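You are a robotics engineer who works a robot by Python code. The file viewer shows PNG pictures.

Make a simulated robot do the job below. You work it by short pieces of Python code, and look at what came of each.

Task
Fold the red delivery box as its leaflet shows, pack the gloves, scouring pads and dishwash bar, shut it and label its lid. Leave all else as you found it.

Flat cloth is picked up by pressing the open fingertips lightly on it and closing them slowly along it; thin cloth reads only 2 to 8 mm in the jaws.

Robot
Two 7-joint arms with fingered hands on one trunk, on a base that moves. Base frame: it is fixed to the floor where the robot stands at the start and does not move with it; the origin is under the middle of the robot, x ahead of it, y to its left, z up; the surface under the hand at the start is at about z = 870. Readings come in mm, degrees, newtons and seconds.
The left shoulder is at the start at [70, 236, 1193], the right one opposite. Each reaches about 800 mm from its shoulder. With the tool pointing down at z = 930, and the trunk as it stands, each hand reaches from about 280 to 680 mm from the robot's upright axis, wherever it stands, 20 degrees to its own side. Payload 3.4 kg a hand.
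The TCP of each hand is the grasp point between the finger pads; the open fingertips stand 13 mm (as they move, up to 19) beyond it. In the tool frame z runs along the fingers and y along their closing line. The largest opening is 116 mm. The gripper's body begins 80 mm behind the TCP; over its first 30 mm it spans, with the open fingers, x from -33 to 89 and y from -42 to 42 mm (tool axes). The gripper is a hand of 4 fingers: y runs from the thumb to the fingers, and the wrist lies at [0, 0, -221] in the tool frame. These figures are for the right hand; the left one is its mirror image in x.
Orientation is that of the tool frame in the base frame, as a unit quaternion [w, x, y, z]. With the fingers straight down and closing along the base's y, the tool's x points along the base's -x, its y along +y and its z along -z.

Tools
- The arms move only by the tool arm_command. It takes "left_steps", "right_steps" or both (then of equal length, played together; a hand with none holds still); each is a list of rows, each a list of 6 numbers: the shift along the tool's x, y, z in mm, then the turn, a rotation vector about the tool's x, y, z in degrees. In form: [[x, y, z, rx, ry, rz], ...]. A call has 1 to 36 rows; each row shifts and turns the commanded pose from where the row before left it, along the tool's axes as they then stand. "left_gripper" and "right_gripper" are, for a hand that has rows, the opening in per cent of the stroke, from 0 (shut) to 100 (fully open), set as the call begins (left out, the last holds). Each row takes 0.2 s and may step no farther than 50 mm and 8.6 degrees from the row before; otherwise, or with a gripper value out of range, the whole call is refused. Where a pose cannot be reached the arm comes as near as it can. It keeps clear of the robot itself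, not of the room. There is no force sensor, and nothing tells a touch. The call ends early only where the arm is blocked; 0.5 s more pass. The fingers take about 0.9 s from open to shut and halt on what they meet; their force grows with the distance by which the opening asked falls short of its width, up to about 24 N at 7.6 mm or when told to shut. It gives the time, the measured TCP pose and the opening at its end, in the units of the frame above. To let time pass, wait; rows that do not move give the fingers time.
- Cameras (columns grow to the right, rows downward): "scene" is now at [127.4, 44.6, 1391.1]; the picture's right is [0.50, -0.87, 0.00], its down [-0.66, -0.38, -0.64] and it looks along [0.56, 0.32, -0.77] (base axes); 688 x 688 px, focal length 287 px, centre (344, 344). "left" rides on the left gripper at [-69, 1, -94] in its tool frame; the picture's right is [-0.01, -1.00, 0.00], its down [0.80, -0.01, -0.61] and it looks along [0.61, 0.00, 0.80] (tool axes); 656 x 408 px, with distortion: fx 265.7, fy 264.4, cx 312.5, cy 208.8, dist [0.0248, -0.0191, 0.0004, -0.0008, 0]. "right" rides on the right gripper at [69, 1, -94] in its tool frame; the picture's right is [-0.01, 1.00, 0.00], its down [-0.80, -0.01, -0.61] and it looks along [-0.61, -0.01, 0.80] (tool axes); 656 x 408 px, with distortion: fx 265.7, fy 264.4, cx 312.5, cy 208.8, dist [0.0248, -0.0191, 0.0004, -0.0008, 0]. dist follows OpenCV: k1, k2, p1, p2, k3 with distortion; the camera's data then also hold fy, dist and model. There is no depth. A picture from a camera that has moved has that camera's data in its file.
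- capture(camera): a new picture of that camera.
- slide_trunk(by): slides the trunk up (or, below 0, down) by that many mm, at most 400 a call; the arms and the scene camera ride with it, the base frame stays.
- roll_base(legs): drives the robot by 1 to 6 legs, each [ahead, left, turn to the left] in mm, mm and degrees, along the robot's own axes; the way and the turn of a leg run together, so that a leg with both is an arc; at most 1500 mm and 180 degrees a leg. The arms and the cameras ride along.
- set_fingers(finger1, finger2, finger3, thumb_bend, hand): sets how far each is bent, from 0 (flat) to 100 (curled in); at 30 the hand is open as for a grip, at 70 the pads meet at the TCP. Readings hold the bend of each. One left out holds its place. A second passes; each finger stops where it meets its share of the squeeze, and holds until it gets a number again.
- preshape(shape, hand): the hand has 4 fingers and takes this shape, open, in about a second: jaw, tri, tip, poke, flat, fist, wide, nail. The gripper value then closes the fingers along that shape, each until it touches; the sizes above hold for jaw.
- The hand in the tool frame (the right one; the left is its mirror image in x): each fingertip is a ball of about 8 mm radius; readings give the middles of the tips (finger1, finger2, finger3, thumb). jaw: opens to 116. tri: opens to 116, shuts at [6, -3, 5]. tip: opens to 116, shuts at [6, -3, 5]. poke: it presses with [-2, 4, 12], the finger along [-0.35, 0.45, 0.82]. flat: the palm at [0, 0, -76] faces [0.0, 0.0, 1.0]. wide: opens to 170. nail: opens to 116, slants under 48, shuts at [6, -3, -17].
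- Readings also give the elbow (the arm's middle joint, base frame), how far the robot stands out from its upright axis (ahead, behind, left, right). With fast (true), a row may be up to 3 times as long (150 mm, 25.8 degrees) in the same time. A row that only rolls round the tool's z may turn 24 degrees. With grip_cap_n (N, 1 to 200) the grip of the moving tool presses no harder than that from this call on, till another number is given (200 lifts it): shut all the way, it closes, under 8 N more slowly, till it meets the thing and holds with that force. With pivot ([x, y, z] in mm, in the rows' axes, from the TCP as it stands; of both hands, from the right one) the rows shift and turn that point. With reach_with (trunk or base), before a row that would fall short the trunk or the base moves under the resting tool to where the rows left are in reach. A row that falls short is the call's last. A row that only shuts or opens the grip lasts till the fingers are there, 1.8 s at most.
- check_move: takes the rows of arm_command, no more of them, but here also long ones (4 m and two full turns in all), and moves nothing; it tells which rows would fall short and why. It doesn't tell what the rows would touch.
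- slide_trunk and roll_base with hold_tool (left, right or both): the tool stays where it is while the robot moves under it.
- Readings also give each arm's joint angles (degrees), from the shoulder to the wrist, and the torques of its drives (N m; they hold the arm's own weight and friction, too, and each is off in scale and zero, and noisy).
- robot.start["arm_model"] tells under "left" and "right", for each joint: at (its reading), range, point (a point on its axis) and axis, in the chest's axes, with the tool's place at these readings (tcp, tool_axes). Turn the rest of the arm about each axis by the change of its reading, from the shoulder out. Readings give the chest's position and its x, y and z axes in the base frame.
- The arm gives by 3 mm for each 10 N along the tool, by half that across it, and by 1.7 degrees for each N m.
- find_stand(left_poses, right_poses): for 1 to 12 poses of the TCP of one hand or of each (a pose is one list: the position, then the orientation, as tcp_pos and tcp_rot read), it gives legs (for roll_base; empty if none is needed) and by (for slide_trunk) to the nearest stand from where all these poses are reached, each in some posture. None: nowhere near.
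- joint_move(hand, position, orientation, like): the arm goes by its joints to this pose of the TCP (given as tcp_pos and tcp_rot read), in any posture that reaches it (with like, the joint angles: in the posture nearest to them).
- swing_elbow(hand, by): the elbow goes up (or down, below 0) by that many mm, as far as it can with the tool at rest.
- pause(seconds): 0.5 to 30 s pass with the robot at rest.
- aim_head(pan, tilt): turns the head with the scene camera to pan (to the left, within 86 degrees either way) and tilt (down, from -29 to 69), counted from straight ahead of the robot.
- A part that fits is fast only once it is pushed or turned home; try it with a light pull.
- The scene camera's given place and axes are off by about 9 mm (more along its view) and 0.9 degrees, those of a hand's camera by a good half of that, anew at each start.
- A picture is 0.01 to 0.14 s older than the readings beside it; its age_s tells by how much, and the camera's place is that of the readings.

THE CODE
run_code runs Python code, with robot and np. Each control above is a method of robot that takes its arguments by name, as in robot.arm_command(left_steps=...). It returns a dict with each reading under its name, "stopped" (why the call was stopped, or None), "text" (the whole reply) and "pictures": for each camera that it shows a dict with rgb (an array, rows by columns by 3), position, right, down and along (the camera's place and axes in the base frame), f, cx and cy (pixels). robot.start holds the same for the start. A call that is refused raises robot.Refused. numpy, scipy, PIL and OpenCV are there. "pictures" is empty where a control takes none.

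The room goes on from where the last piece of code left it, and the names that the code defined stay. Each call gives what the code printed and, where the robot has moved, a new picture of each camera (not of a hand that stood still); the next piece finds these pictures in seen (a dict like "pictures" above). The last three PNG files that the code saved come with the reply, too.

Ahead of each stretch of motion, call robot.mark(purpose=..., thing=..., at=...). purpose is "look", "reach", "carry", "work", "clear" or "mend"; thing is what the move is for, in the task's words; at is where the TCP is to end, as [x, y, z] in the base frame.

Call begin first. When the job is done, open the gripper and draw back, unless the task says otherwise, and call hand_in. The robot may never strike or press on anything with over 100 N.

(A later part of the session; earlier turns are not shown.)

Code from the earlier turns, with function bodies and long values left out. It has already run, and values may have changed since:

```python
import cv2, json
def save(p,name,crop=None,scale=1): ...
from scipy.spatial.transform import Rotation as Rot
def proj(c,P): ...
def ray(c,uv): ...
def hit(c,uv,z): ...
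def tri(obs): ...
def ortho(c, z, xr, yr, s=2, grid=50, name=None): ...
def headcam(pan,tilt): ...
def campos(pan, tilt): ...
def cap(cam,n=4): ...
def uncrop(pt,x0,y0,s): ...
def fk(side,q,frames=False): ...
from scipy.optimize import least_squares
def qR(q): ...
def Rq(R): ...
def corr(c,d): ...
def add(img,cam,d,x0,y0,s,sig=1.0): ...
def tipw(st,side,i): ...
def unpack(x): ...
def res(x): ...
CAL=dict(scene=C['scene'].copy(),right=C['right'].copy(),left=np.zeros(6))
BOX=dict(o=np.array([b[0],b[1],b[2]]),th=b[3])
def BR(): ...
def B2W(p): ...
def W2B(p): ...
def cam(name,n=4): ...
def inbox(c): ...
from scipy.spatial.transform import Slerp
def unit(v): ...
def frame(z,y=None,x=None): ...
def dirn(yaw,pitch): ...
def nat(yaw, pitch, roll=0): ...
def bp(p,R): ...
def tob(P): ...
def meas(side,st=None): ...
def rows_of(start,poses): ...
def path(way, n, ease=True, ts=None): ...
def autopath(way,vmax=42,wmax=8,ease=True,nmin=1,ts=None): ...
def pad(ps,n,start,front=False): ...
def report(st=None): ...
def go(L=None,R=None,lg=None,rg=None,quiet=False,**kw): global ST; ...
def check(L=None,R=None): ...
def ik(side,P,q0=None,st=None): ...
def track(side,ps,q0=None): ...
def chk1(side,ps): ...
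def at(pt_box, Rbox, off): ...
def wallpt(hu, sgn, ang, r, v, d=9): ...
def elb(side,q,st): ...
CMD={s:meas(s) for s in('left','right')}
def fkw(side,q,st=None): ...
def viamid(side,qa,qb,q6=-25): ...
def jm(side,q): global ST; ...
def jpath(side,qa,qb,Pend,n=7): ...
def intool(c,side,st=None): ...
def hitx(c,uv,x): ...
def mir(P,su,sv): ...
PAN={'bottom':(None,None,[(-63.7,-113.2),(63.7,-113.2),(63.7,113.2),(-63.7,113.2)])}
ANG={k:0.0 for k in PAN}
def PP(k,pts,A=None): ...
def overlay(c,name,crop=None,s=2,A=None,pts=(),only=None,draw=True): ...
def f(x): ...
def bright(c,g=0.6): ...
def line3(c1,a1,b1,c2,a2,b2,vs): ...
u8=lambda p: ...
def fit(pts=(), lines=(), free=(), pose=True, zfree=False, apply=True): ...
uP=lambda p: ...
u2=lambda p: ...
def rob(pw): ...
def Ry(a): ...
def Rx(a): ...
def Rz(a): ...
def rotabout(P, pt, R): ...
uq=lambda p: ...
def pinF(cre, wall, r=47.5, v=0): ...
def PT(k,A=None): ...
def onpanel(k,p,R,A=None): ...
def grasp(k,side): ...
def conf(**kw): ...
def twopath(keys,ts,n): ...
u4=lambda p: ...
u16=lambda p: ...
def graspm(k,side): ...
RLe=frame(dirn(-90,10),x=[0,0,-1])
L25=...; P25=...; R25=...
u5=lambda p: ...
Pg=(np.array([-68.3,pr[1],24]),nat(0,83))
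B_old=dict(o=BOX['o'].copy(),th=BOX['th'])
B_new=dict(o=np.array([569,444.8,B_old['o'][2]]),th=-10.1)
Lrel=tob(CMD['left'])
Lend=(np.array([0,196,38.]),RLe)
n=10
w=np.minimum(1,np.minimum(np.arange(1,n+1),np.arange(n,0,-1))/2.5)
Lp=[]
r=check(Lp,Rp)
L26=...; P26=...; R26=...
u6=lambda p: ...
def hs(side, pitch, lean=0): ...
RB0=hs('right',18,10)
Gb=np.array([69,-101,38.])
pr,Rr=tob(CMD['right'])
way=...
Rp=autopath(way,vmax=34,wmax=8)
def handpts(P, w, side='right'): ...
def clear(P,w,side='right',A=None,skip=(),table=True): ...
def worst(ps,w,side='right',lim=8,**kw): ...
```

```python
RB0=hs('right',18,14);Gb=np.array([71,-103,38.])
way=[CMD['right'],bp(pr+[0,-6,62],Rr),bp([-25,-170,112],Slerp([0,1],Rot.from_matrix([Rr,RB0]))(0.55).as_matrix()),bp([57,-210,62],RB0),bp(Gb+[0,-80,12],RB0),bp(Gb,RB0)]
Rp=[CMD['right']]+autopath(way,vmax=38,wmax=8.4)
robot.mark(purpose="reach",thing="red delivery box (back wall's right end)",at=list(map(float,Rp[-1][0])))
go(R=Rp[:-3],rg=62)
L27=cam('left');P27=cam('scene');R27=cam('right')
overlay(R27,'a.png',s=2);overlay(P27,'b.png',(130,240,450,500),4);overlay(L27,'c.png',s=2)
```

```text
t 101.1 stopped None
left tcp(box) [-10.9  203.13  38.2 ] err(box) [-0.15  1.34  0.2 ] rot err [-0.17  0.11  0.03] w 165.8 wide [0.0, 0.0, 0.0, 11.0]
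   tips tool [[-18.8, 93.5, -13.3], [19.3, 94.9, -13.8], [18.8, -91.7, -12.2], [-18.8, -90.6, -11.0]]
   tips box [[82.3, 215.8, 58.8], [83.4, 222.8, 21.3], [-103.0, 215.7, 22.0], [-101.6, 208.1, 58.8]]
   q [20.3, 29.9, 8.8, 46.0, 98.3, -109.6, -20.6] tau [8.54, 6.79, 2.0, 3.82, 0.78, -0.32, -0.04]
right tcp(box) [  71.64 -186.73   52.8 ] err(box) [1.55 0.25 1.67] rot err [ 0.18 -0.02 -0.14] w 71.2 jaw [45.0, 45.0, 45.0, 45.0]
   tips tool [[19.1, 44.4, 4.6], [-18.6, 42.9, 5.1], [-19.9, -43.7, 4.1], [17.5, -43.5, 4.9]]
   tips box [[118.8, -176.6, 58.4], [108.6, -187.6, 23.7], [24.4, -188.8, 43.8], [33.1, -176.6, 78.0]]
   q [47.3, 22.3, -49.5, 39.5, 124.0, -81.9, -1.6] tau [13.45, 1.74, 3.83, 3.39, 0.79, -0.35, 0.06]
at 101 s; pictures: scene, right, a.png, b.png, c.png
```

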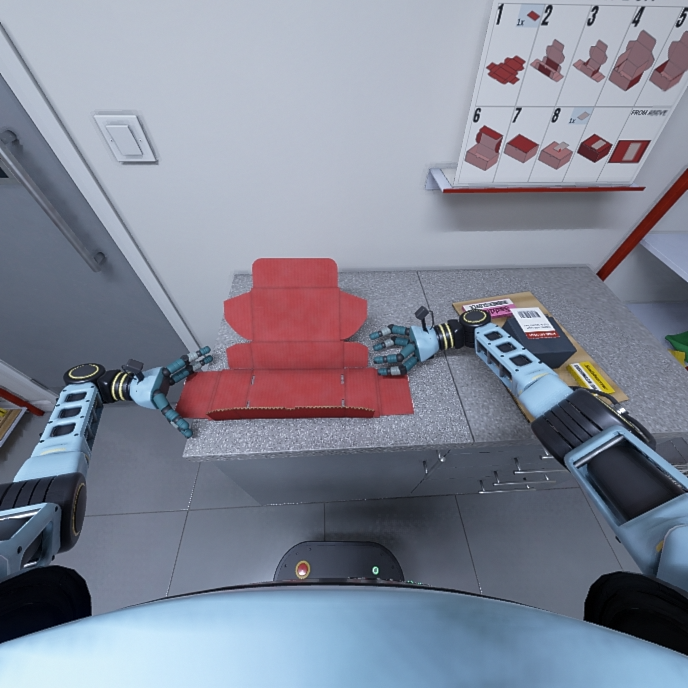

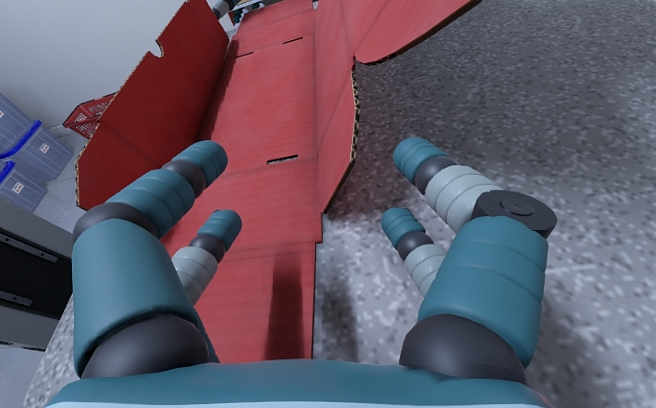

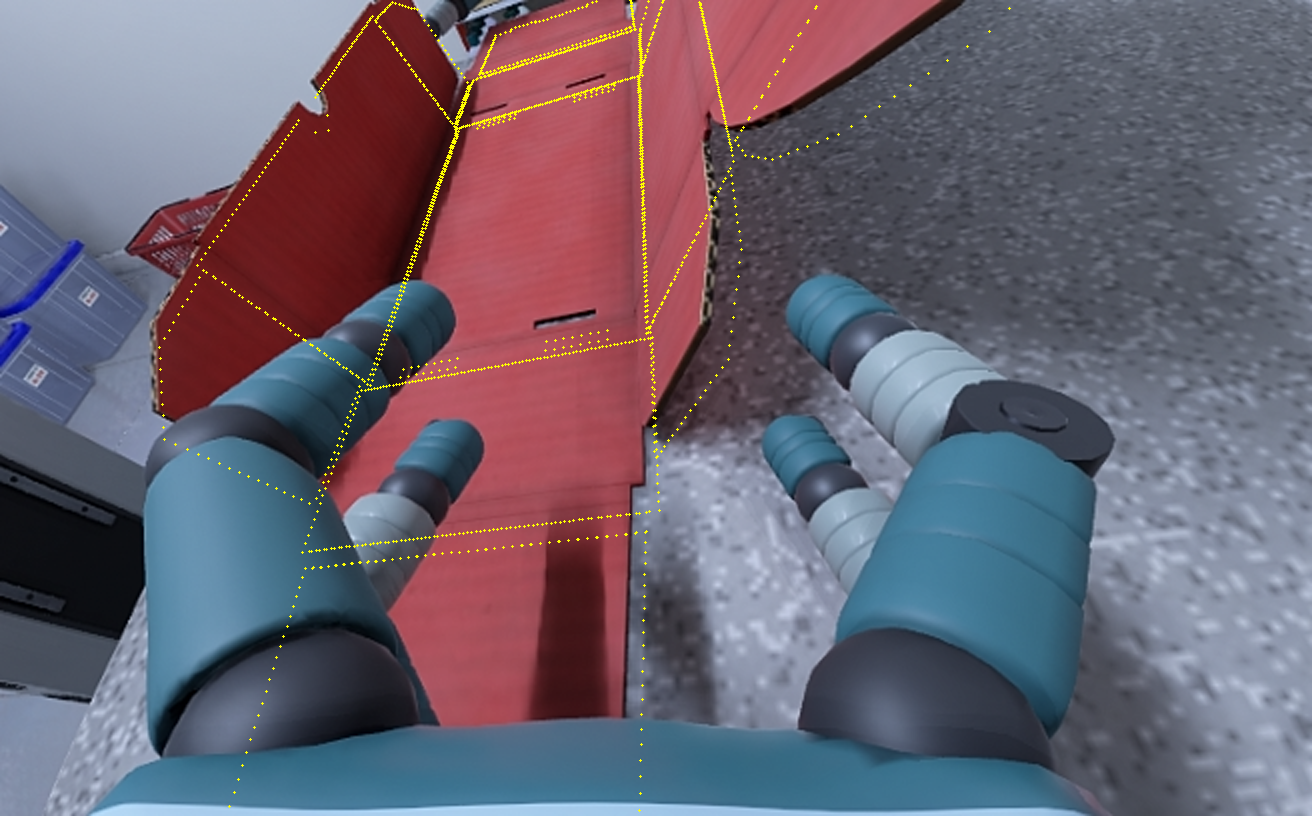

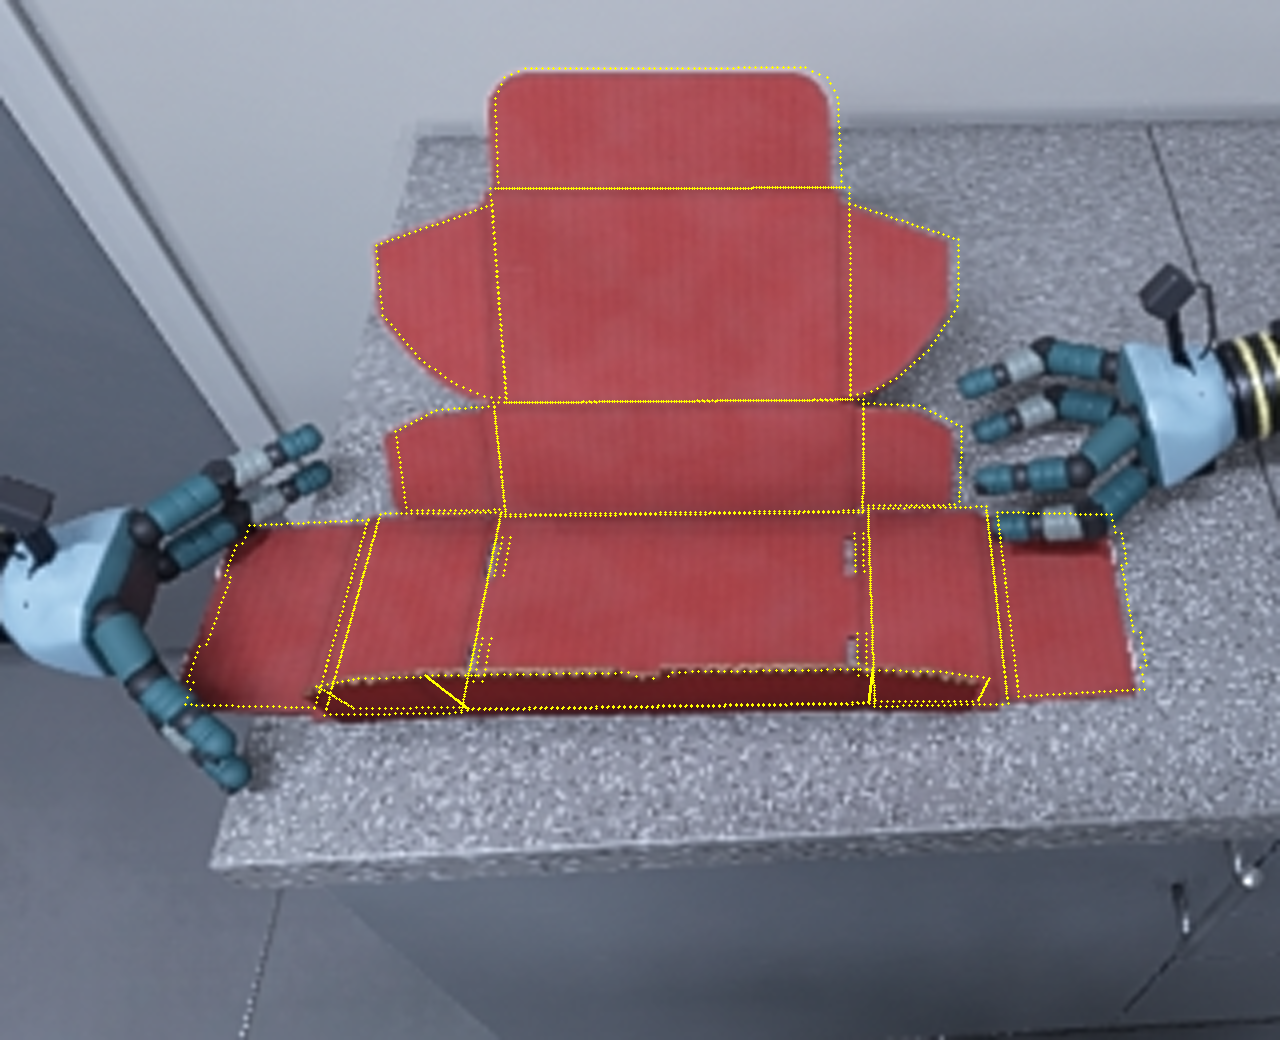

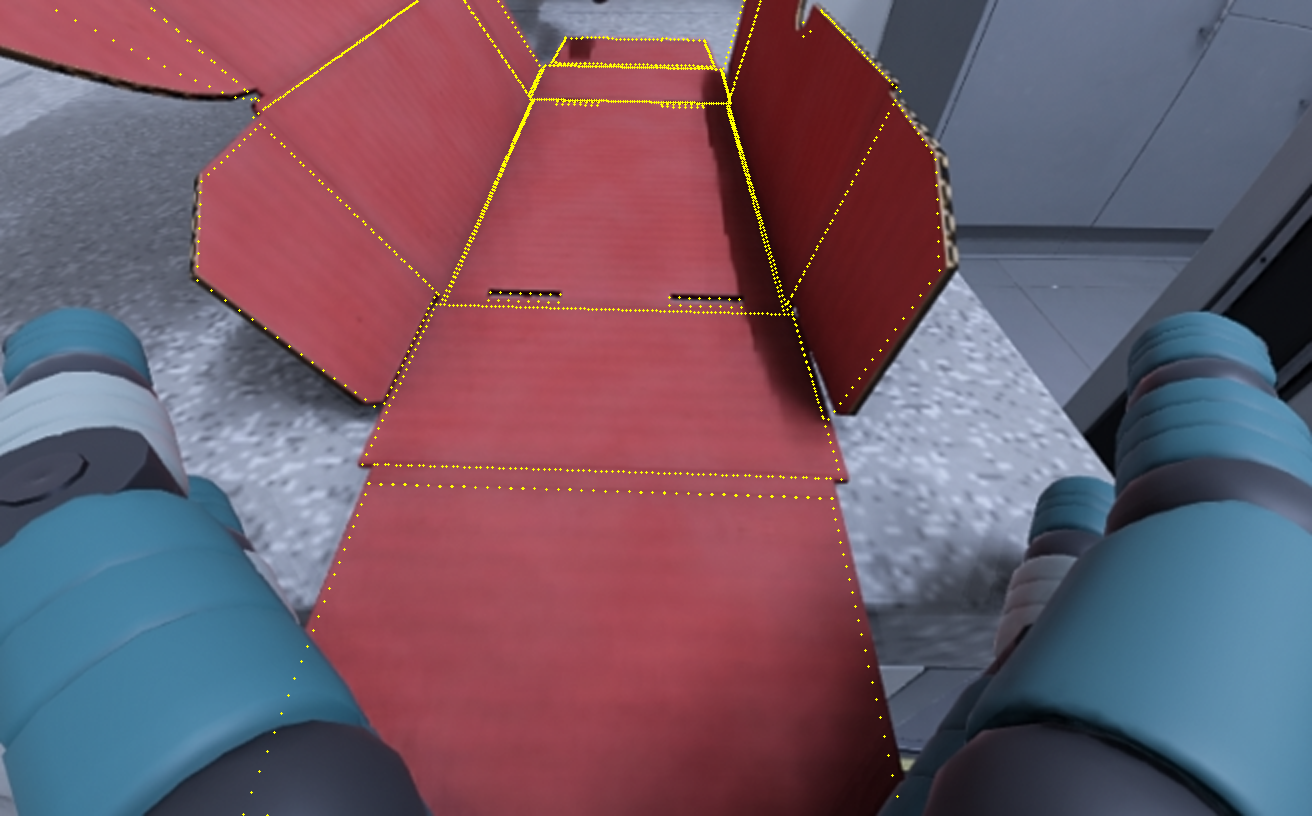

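```python
save(R27,'a.png',(200,0,400,270),5);save(L27,'b.png',(160,0,460,260),4.5);save(P27,'c.png',(160,340,430,430),5.5)
```

```text
at 101 s; pictures: a.png, b.png, c.png
```

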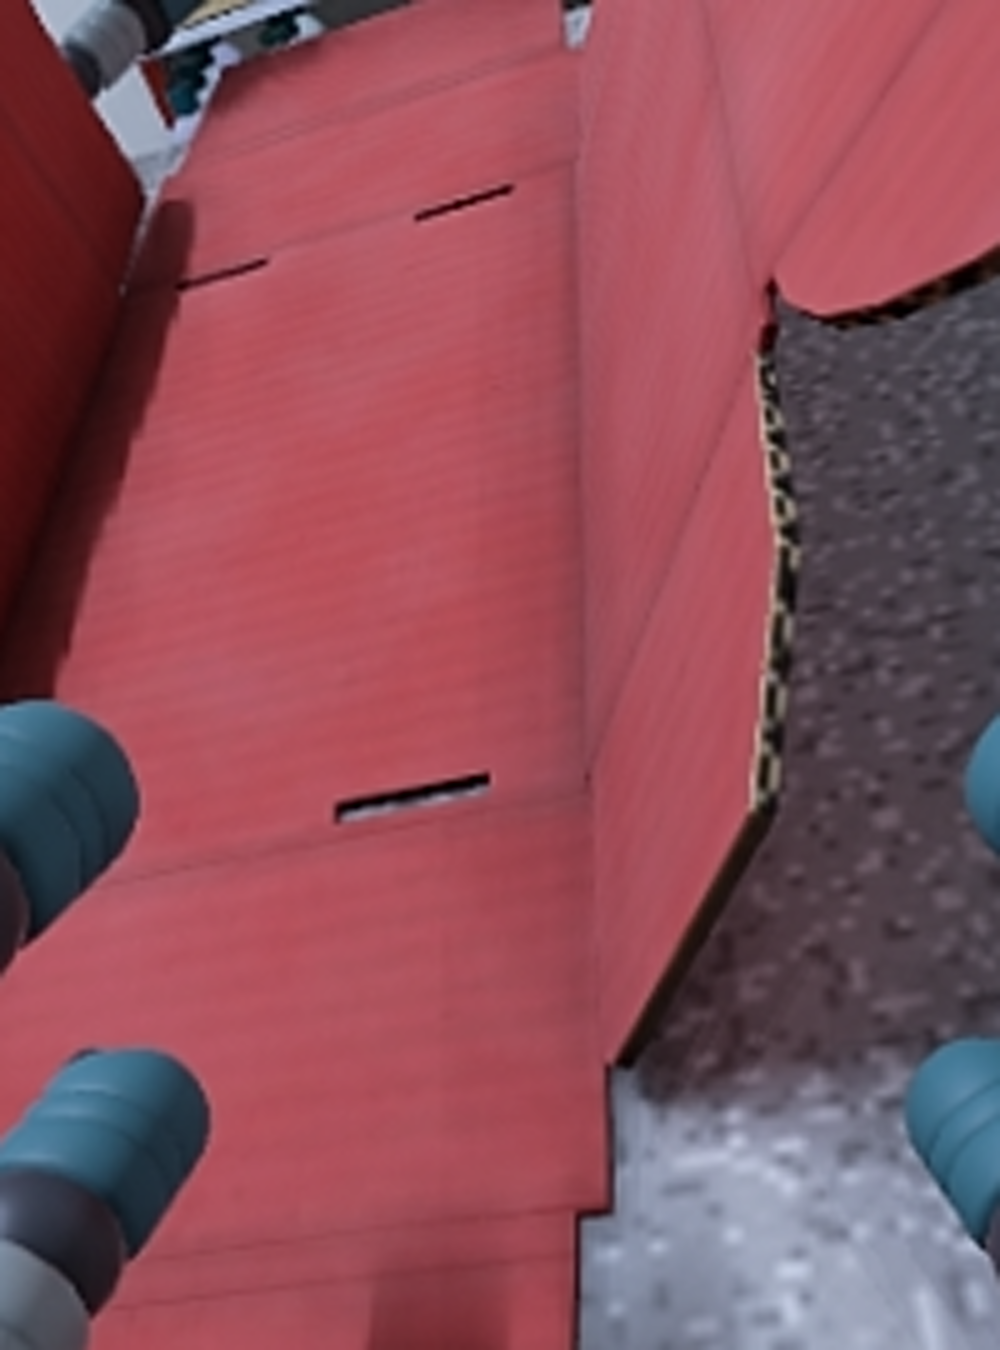

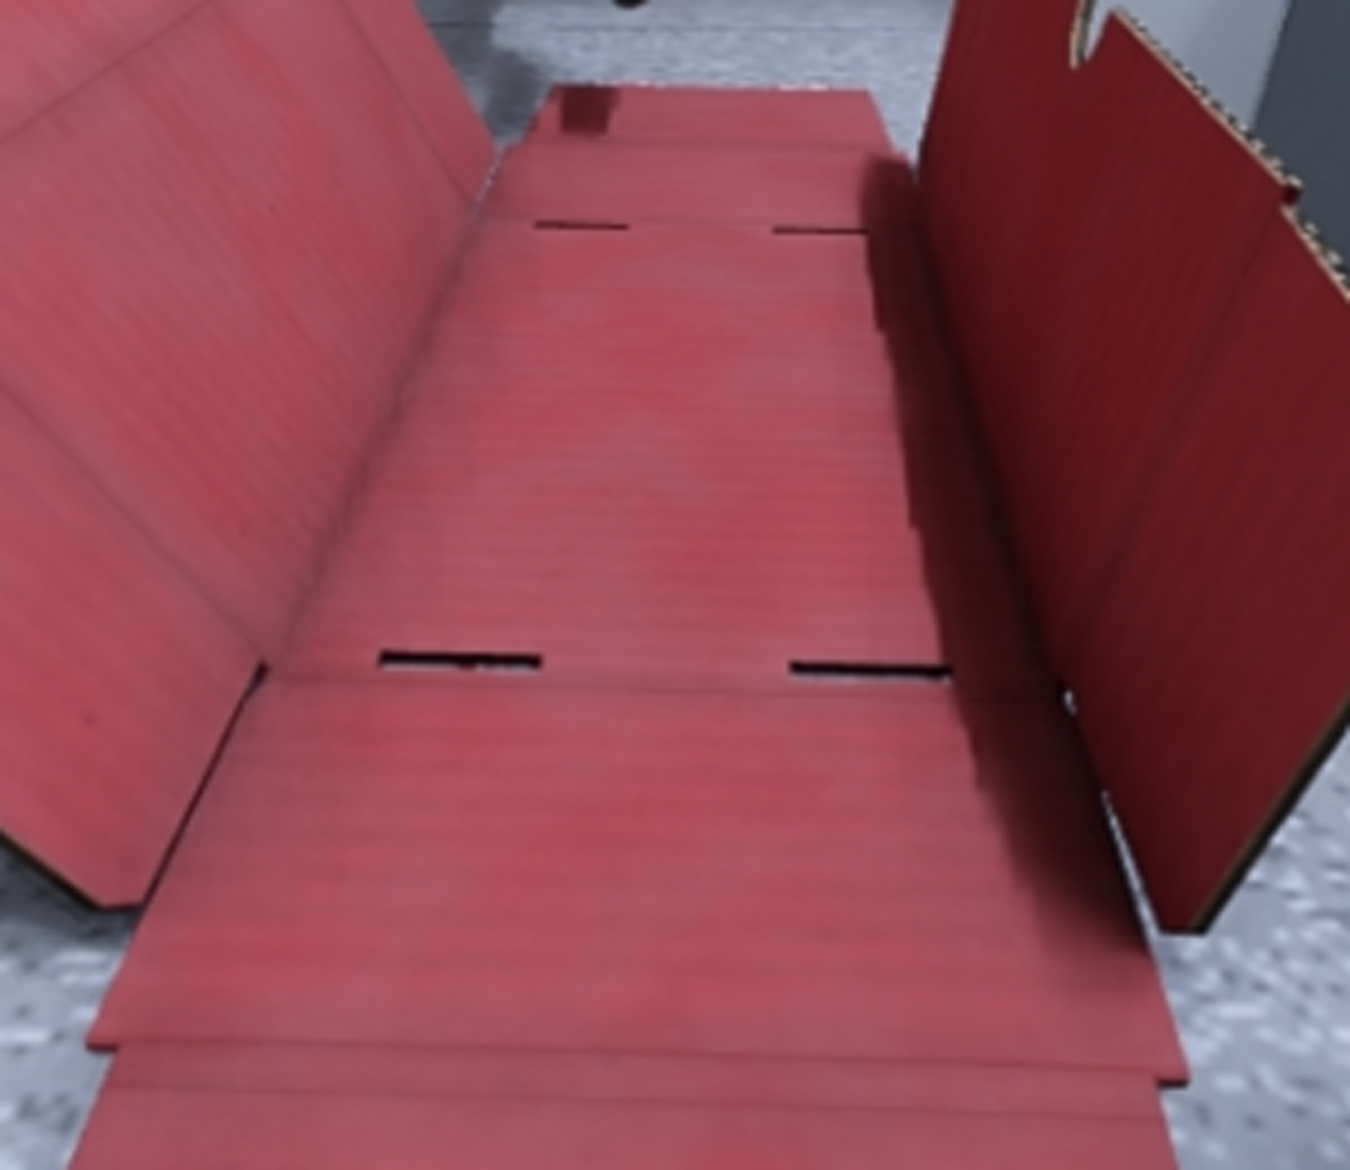

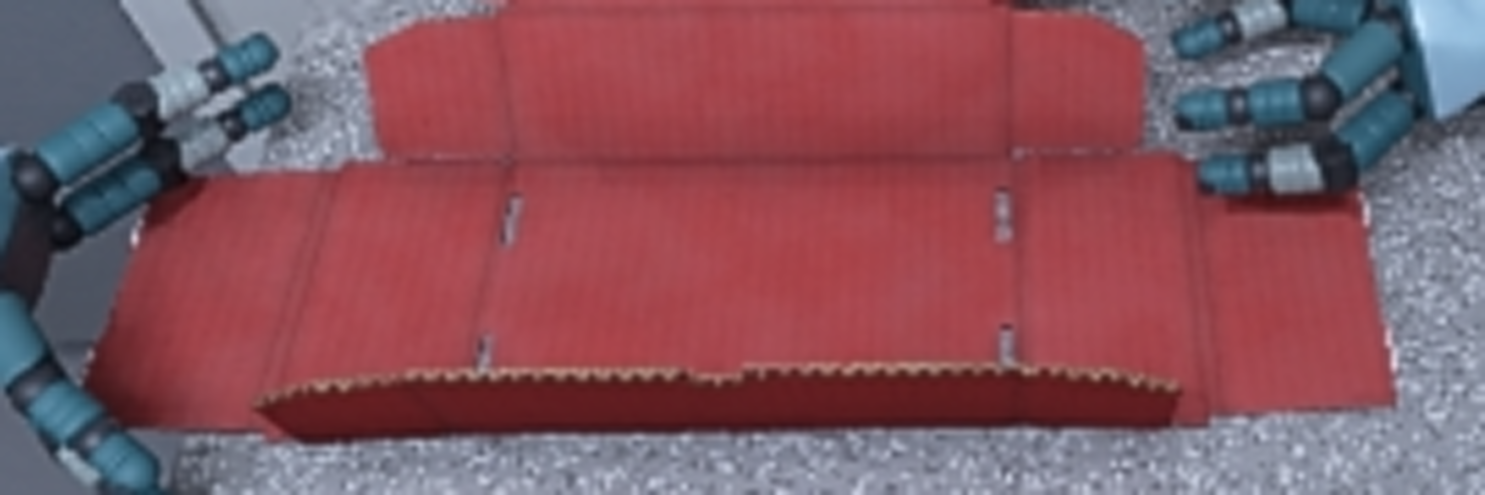

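```python
import inspect
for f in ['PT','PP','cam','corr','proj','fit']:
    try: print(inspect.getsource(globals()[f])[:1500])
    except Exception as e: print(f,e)
for k in PAN: print(k,PAN[k])
P28=cam('scene');L28=cam('left');R28=cam('right')
save(P28,'a.png',(120,250,480,520),3);save(L28,'b.png',None,2);save(R28,'c.png',None,2)
```

```text
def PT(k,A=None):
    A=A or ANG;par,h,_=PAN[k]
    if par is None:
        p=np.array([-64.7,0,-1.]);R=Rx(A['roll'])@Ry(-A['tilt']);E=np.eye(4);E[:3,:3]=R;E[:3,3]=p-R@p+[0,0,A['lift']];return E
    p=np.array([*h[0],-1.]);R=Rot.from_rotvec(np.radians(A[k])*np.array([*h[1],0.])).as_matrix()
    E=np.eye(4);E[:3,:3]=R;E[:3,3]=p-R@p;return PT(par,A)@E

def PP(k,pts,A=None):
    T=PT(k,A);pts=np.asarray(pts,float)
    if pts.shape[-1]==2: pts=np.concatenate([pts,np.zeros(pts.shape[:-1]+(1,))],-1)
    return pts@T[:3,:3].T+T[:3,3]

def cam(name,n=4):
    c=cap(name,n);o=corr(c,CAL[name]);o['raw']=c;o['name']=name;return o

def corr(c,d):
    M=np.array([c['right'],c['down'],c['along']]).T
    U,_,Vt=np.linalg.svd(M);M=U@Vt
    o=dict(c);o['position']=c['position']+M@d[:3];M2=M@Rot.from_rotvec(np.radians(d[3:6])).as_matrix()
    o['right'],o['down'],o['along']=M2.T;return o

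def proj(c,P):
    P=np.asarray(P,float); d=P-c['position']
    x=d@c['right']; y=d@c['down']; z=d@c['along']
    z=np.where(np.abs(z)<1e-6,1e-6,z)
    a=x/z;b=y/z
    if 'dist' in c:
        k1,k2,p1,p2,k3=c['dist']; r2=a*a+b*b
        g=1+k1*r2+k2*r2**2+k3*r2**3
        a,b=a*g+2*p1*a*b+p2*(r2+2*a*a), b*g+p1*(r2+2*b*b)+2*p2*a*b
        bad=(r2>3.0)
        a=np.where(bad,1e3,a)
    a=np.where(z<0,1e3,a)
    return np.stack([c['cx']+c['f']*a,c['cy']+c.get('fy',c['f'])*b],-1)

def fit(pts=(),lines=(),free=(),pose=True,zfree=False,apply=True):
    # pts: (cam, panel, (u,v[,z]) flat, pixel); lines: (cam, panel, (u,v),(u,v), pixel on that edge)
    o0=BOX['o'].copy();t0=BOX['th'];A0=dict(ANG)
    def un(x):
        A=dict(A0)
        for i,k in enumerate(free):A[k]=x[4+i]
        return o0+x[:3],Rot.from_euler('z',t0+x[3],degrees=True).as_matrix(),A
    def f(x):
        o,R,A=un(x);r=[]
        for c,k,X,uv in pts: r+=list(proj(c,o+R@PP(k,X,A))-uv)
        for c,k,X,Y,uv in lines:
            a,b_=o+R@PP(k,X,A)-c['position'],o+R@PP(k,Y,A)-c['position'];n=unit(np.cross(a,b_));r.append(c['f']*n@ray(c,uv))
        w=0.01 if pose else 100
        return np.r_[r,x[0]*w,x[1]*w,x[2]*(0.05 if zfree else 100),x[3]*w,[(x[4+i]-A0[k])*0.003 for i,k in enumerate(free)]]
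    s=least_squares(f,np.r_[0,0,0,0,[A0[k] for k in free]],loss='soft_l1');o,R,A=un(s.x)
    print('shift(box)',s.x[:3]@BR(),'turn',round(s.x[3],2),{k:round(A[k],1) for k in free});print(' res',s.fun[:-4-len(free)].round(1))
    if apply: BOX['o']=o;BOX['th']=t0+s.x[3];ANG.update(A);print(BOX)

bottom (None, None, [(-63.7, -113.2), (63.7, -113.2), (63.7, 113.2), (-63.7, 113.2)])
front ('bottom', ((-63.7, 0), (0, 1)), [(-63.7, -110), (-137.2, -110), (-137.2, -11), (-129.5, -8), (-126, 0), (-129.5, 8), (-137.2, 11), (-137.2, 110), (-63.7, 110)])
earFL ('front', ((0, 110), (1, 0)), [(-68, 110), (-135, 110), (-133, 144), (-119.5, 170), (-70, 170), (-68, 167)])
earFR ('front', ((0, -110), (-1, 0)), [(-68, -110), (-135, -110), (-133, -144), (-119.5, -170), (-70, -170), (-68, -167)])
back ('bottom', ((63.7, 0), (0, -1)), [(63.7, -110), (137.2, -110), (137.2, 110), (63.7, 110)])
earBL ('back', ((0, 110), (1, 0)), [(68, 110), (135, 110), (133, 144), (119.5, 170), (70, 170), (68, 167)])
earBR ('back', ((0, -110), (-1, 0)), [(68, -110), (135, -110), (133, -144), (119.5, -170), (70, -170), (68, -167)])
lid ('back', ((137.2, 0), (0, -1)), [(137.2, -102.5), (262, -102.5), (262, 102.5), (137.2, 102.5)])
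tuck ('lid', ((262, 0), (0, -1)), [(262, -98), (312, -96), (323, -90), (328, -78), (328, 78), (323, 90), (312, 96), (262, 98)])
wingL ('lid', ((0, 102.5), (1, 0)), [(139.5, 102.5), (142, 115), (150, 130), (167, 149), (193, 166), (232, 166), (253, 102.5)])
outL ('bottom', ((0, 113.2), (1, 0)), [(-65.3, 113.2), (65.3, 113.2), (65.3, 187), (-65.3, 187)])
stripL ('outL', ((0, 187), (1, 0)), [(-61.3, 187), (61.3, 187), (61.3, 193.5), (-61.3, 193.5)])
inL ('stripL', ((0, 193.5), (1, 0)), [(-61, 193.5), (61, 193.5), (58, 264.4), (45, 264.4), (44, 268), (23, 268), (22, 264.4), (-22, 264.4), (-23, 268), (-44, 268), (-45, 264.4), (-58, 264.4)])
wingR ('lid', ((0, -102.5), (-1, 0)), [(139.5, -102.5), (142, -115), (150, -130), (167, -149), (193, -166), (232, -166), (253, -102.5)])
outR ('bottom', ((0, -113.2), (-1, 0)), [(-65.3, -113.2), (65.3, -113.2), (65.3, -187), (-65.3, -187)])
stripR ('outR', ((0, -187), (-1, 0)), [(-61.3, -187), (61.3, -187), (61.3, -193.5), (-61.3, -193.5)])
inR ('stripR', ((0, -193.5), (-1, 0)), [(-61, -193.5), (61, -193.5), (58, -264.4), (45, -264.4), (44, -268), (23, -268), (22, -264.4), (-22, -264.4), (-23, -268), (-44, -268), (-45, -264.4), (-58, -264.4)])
at 101 s; pictures: a.png, b.png, c.png
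```

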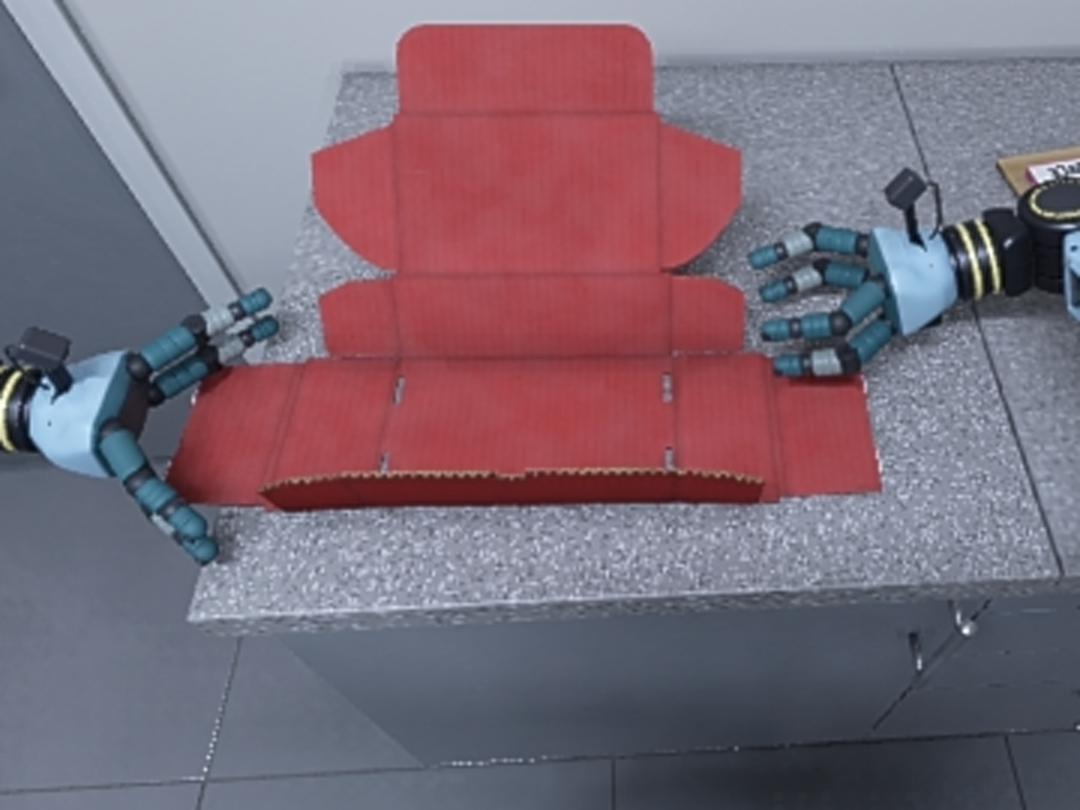

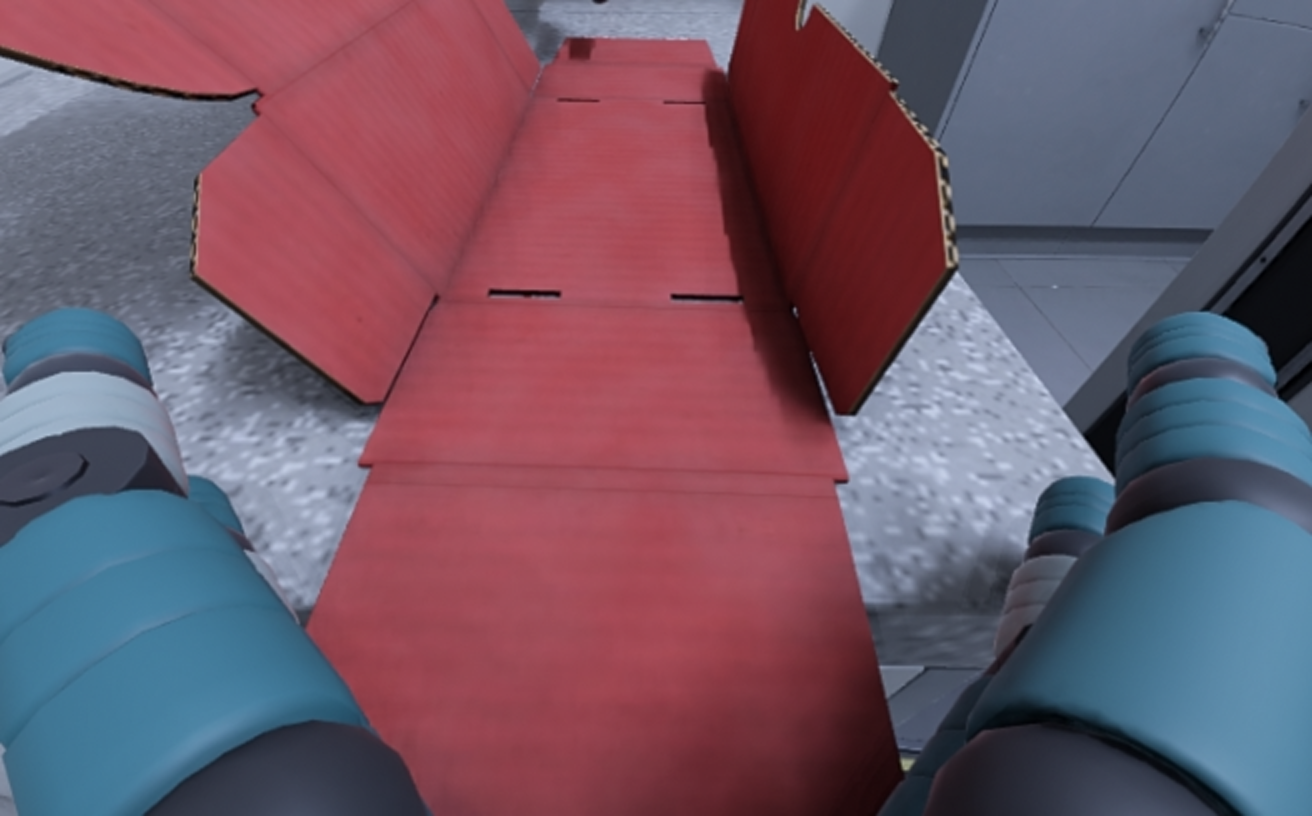

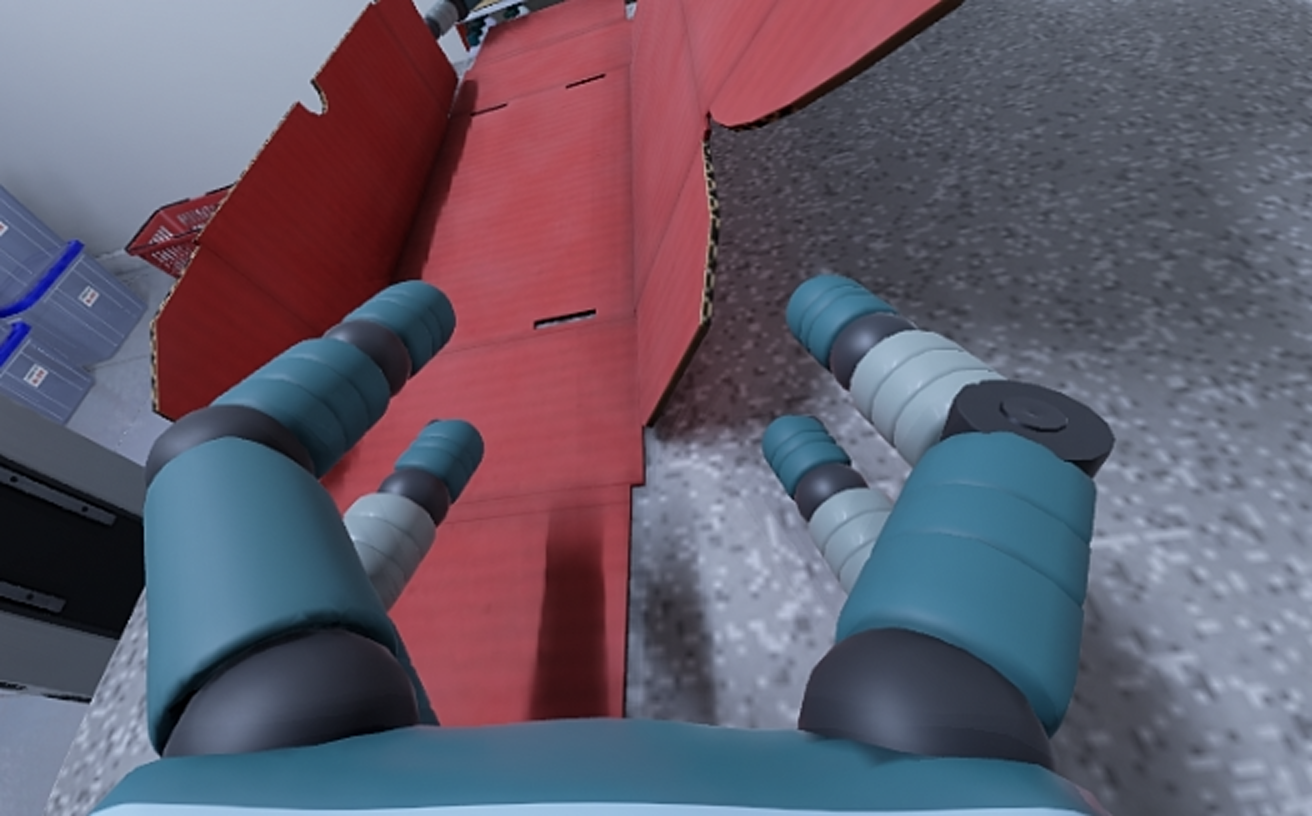

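```python
def U(p,x0,y0,s): return uncrop(p,x0,y0,s)
obs=[]
for px,k,X in [((336,812),'bottom',(20.6,-107)),((489,783),'bottom',(47,-107)),((607,1208),'outR',(65.3,-187)),((416,218),'bottom',(20.6,107)),((513,188),'bottom',(47,107)),((180,287),'bottom',(-47,107)),((268,262),'bottom',(-20.6,107)),((750,808),'earBR',(119.5,-170))]:
    obs.append(('right',R27,k,X,U(px,200,0,5)))
for px,k,X in [((380,660),'bottom',(47,107)),((541,663),'bottom',(20.6,107)),((790,670),'bottom',(-20.6,107)),((950,675),'bottom',(-47,107)),((87,1046),'outL',(65.3,187)),((1188,1080),'outL',(-65.3,187)),((535,224),'bottom',(47,-107)),((628,227),'bottom',(20.6,-107)),((773,231),'bottom',(-20.6,-107)),((553,87),'inR',(58,-264.4)),((868,91),'inR',(-58,-264.4))]:
    obs.append(('left',L27,k,X,U(px,160,0,4.5)))
for px,k,X in [((516,194),'bottom',(47,107)),((507,245),'bottom',(20.6,107)),((1003,187),'bottom',(47,-107)),((1005,241),'bottom',(20.6,-107)),((486,336),'bottom',(-20.6,107)),((1007,324),'bottom',(-20.6,-107)),((1395,405),'inR',(-58,-264.4)),((1209,423),'outR',(-65.3,-187)),((1182,154),'outR',(65.3,-187)),((345,162),'outL',(65.3,187)),((265,441),'outL',(-65.3,187))]:
    obs.append(('scene',P27,k,X,U(px,160,340,5.5)))
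# from the 2x pictures just taken
for px,k,X in [((194,275),'earBL',(119.5,170)),((367,403),'earBL',(70,170)),((957,268),'earFL',(-119.5,170)),((850,413),'earFL',(-70,170))]:
    obs.append(('left',L28,k,X,U(px,0,0,2)))
for px,k,X in [((157,412),'earFR',(-119.5,-170))]:
    obs.append(('right',R28,k,X,U(px,0,0,2)))
for px,k,X in [((312,154),'wingL',(232,166)),((740,151),'wingR',(232,-166)),((398,113),'lid',(262,102.5)),((658,112),'lid',(262,-102.5))]:
    pass
def bundle(obs,free=(),prior=None,sig=None,apply=False,zs=0.5):
    o0=BOX['o'].copy();t0=BOX['th'];A0=dict(ANG);names=['scene','right','left']
    prior=prior or {n:CAL[n].copy() for n in names}
    sig=sig or {'scene':(2,.2),'right':(3,.3),'left':(4,.4)}
    def un(x):
        A=dict(A0)
        for i,k in enumerate(free):A[k]=x[22+i]
        return o0+x[:3],Rot.from_euler('z',t0+x[3],degrees=True).as_matrix(),A,{n:x[4+6*i:10+6*i] for i,n in enumerate(names)}
    def f(x):
        o,R,A,C=un(x);r=[]
        for n,c,k,X,uv in obs: r+=list((proj(corr(c['raw'],C[n]),o+R@PP(k,X,A))-uv)/0.5)
        for n in names: r+=list((C[n][:3]-prior[n][:3])/sig[n][0])+list((C[n][3:]-prior[n][3:])/sig[n][1])
        return np.r_[r,x[2]/zs,[(x[22+i]-A0[k])*0.01 for i,k in enumerate(free)]]
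    s=least_squares(f,np.r_[0,0,0,0,np.concatenate([CAL[n] for n in names]),[A0[k] for k in free]],loss='soft_l1');o,R,A,C=un(s.x)
    print('shift(box)',s.x[:3]@BR(),'turn',round(s.x[3],2),{k:round(A[k],1) for k in free});print(C)
    print((s.fun[:2*len(obs)]*0.5).round(1))
    if apply: BOX['o']=o;BOX['th']=t0+s.x[3];ANG.update(A);CAL.update(C)
ANG.update(back=62,lid=-12,wingL=0,earFR=0,outL=0,outR=0,front=80)
pr={'scene':CAL['scene'].copy(),'right':CAL['right'].copy(),'left':np.zeros(6)}
bundle(obs,free=['front','back'],prior=pr)
```

```text
shift(box) [-3.85  6.91  0.17] turn -0.01 {'front': np.float64(76.6), 'back': np.float64(58.5)}
{'scene': array([ 1.26, -2.45, -8.2 ,  0.18,  0.27, -0.86]), 'right': array([ 1.97,  4.13, -2.09, -0.11, -0.7 ,  0.25]), 'left': array([ 0.16,  3.77,  7.  , -0.29, -0.18, -0.1 ])}
[ 0.5  0.4 -0.1  0.2  0.1 -1.1 -0.1 -0.1  0.1 -0.  -0.2  0.3  0.2 -0.1 -0.   0.4 -0.   0.3 -0.2  0.7  0.2  0.6  0.6  0.4  0.3 -0.6 -0.1 -0.6 -0.2  0.4 -0.2
  0.2 -0.1 -0.   0.4 -0.8 -0.1 -0.4  0.2  0.1 -0.1  0.3  0.1  0.2 -0.1 -0.1  0.6 -0.4 -0.1  0.5  0.3 -0.1 -0.2  0.3 -0.4 -0.4 -0.3 -0.1 -0.1 -0.2 -0.5 -1.1
  2.5  1.1  0.1 -0.6 -7.8  2.4 -0.2 -0.3]
at 101 s; pictures: none, as the robot has not moved
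```

```python
obs2=[o for o in obs if not (o[2]=='earFL' and o[3]==(-70,170))]
for px,k,X in [((312,154),'wingL',(232,166)),((740,151),'wingR',(232,-166)),((398,113),'lid',(262,102.5)),((658,112),'lid',(262,-102.5))]:
    obs2.append(('scene',P28,k,X,U(px,120,250,3)))
bundle(obs2,free=['front','back','lid','earFL','earFR'],prior=pr,apply=True)
def recal(c):
    o=corr(c['raw'],CAL[c['name']]);o['raw']=c['raw'];o['name']=c['name'];return o
P28,L28,R28=map(recal,(P28,L28,R28))
overlay(P28,'a.png',(120,250,480,520),3);overlay(L28,'b.png',None,2);overlay(R28,'c.png',None,2)
print(BOX);report()
```

```text
shift(box) [-4.01  6.82  0.2 ] turn -0.01 {'front': np.float64(78.4), 'back': np.float64(58.6), 'lid': np.float64(-15.2), 'earFL': np.float64(-1.8), 'earFR': np.float64(-0.4)}
{'scene': array([ 1.4 , -2.38, -7.93,  0.16,  0.27, -0.84]), 'right': array([ 2.01,  4.19, -1.16, -0.05, -0.76,  0.28]), 'left': array([ 0.41,  3.55,  6.95, -0.31, -0.18, -0.14])}
[ 0.4  0.6 -0.1  0.3  0.1 -0.6 -0.1 -0.2  0.1 -0.1 -0.3  0.4  0.1 -0.1 -0.   0.3 -0.1  0.4 -0.2  0.7  0.1  0.7  0.5  0.5  0.2 -0.6 -0.4 -0.4 -0.2  0.4 -0.2
  0.2 -0.1 -0.   0.5 -0.8 -0.1 -0.4  0.1  0.  -0.1  0.3  0.   0.2 -0.1 -0.2  0.5 -0.4 -0.1  0.4  0.4 -0.2 -0.1  0.2 -0.4 -0.5 -0.4 -0.1 -0.1 -0.2 -0.5 -1.
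  2.5  1.2  0.  -0.2 -0.2 -0.4  0.5 -0.1  0.1  0.  -1.2  0.4  0.4  0.2]
{'o': array([570.26, 445.51, 870.  ]), 'th': np.float64(-11.75836224120389)}
t 101.1 stopped None
left tcp(box) [ -6.91 196.31  38.  ] err(box) [-0.15  1.34  0.2 ] rot err [-0.17  0.11  0.03] w 165.8 wide [0.0, 0.0, 0.0, 11.0]
   tips tool [[-18.8, 93.5, -13.3], [19.3, 94.9, -13.8], [18.8, -91.7, -12.2], [-18.8, -90.6, -11.0]]
   tips box [[86.3, 209.0, 58.6], [87.4, 216.0, 21.1], [-99.0, 208.8, 21.7], [-97.6, 201.3, 58.6]]
   q [20.3, 29.9, 8.8, 46.0, 98.3, -109.6, -20.6] tau [8.54, 6.79, 2.0, 3.82, 0.78, -0.32, -0.04]
right tcp(box) [  75.67 -193.55   52.6 ] err(box) [1.55 0.25 1.67] rot err [ 0.18 -0.02 -0.14] w 71.2 jaw [45.0, 45.0, 45.0, 45.0]
   tips tool [[19.1, 44.4, 4.6], [-18.6, 42.9, 5.1], [-19.9, -43.7, 4.1], [17.5, -43.5, 4.9]]
   tips box [[122.8, -183.4, 58.2], [112.6, -194.4, 23.5], [28.4, -195.7, 43.6], [37.1, -183.5, 77.8]]
   q [47.3, 22.3, -49.5, 39.5, 124.0, -81.9, -1.6] tau [13.45, 1.74, 3.83, 3.39, 0.79, -0.35, 0.06]
at 101 s; pictures: a.png, b.png, c.png
```

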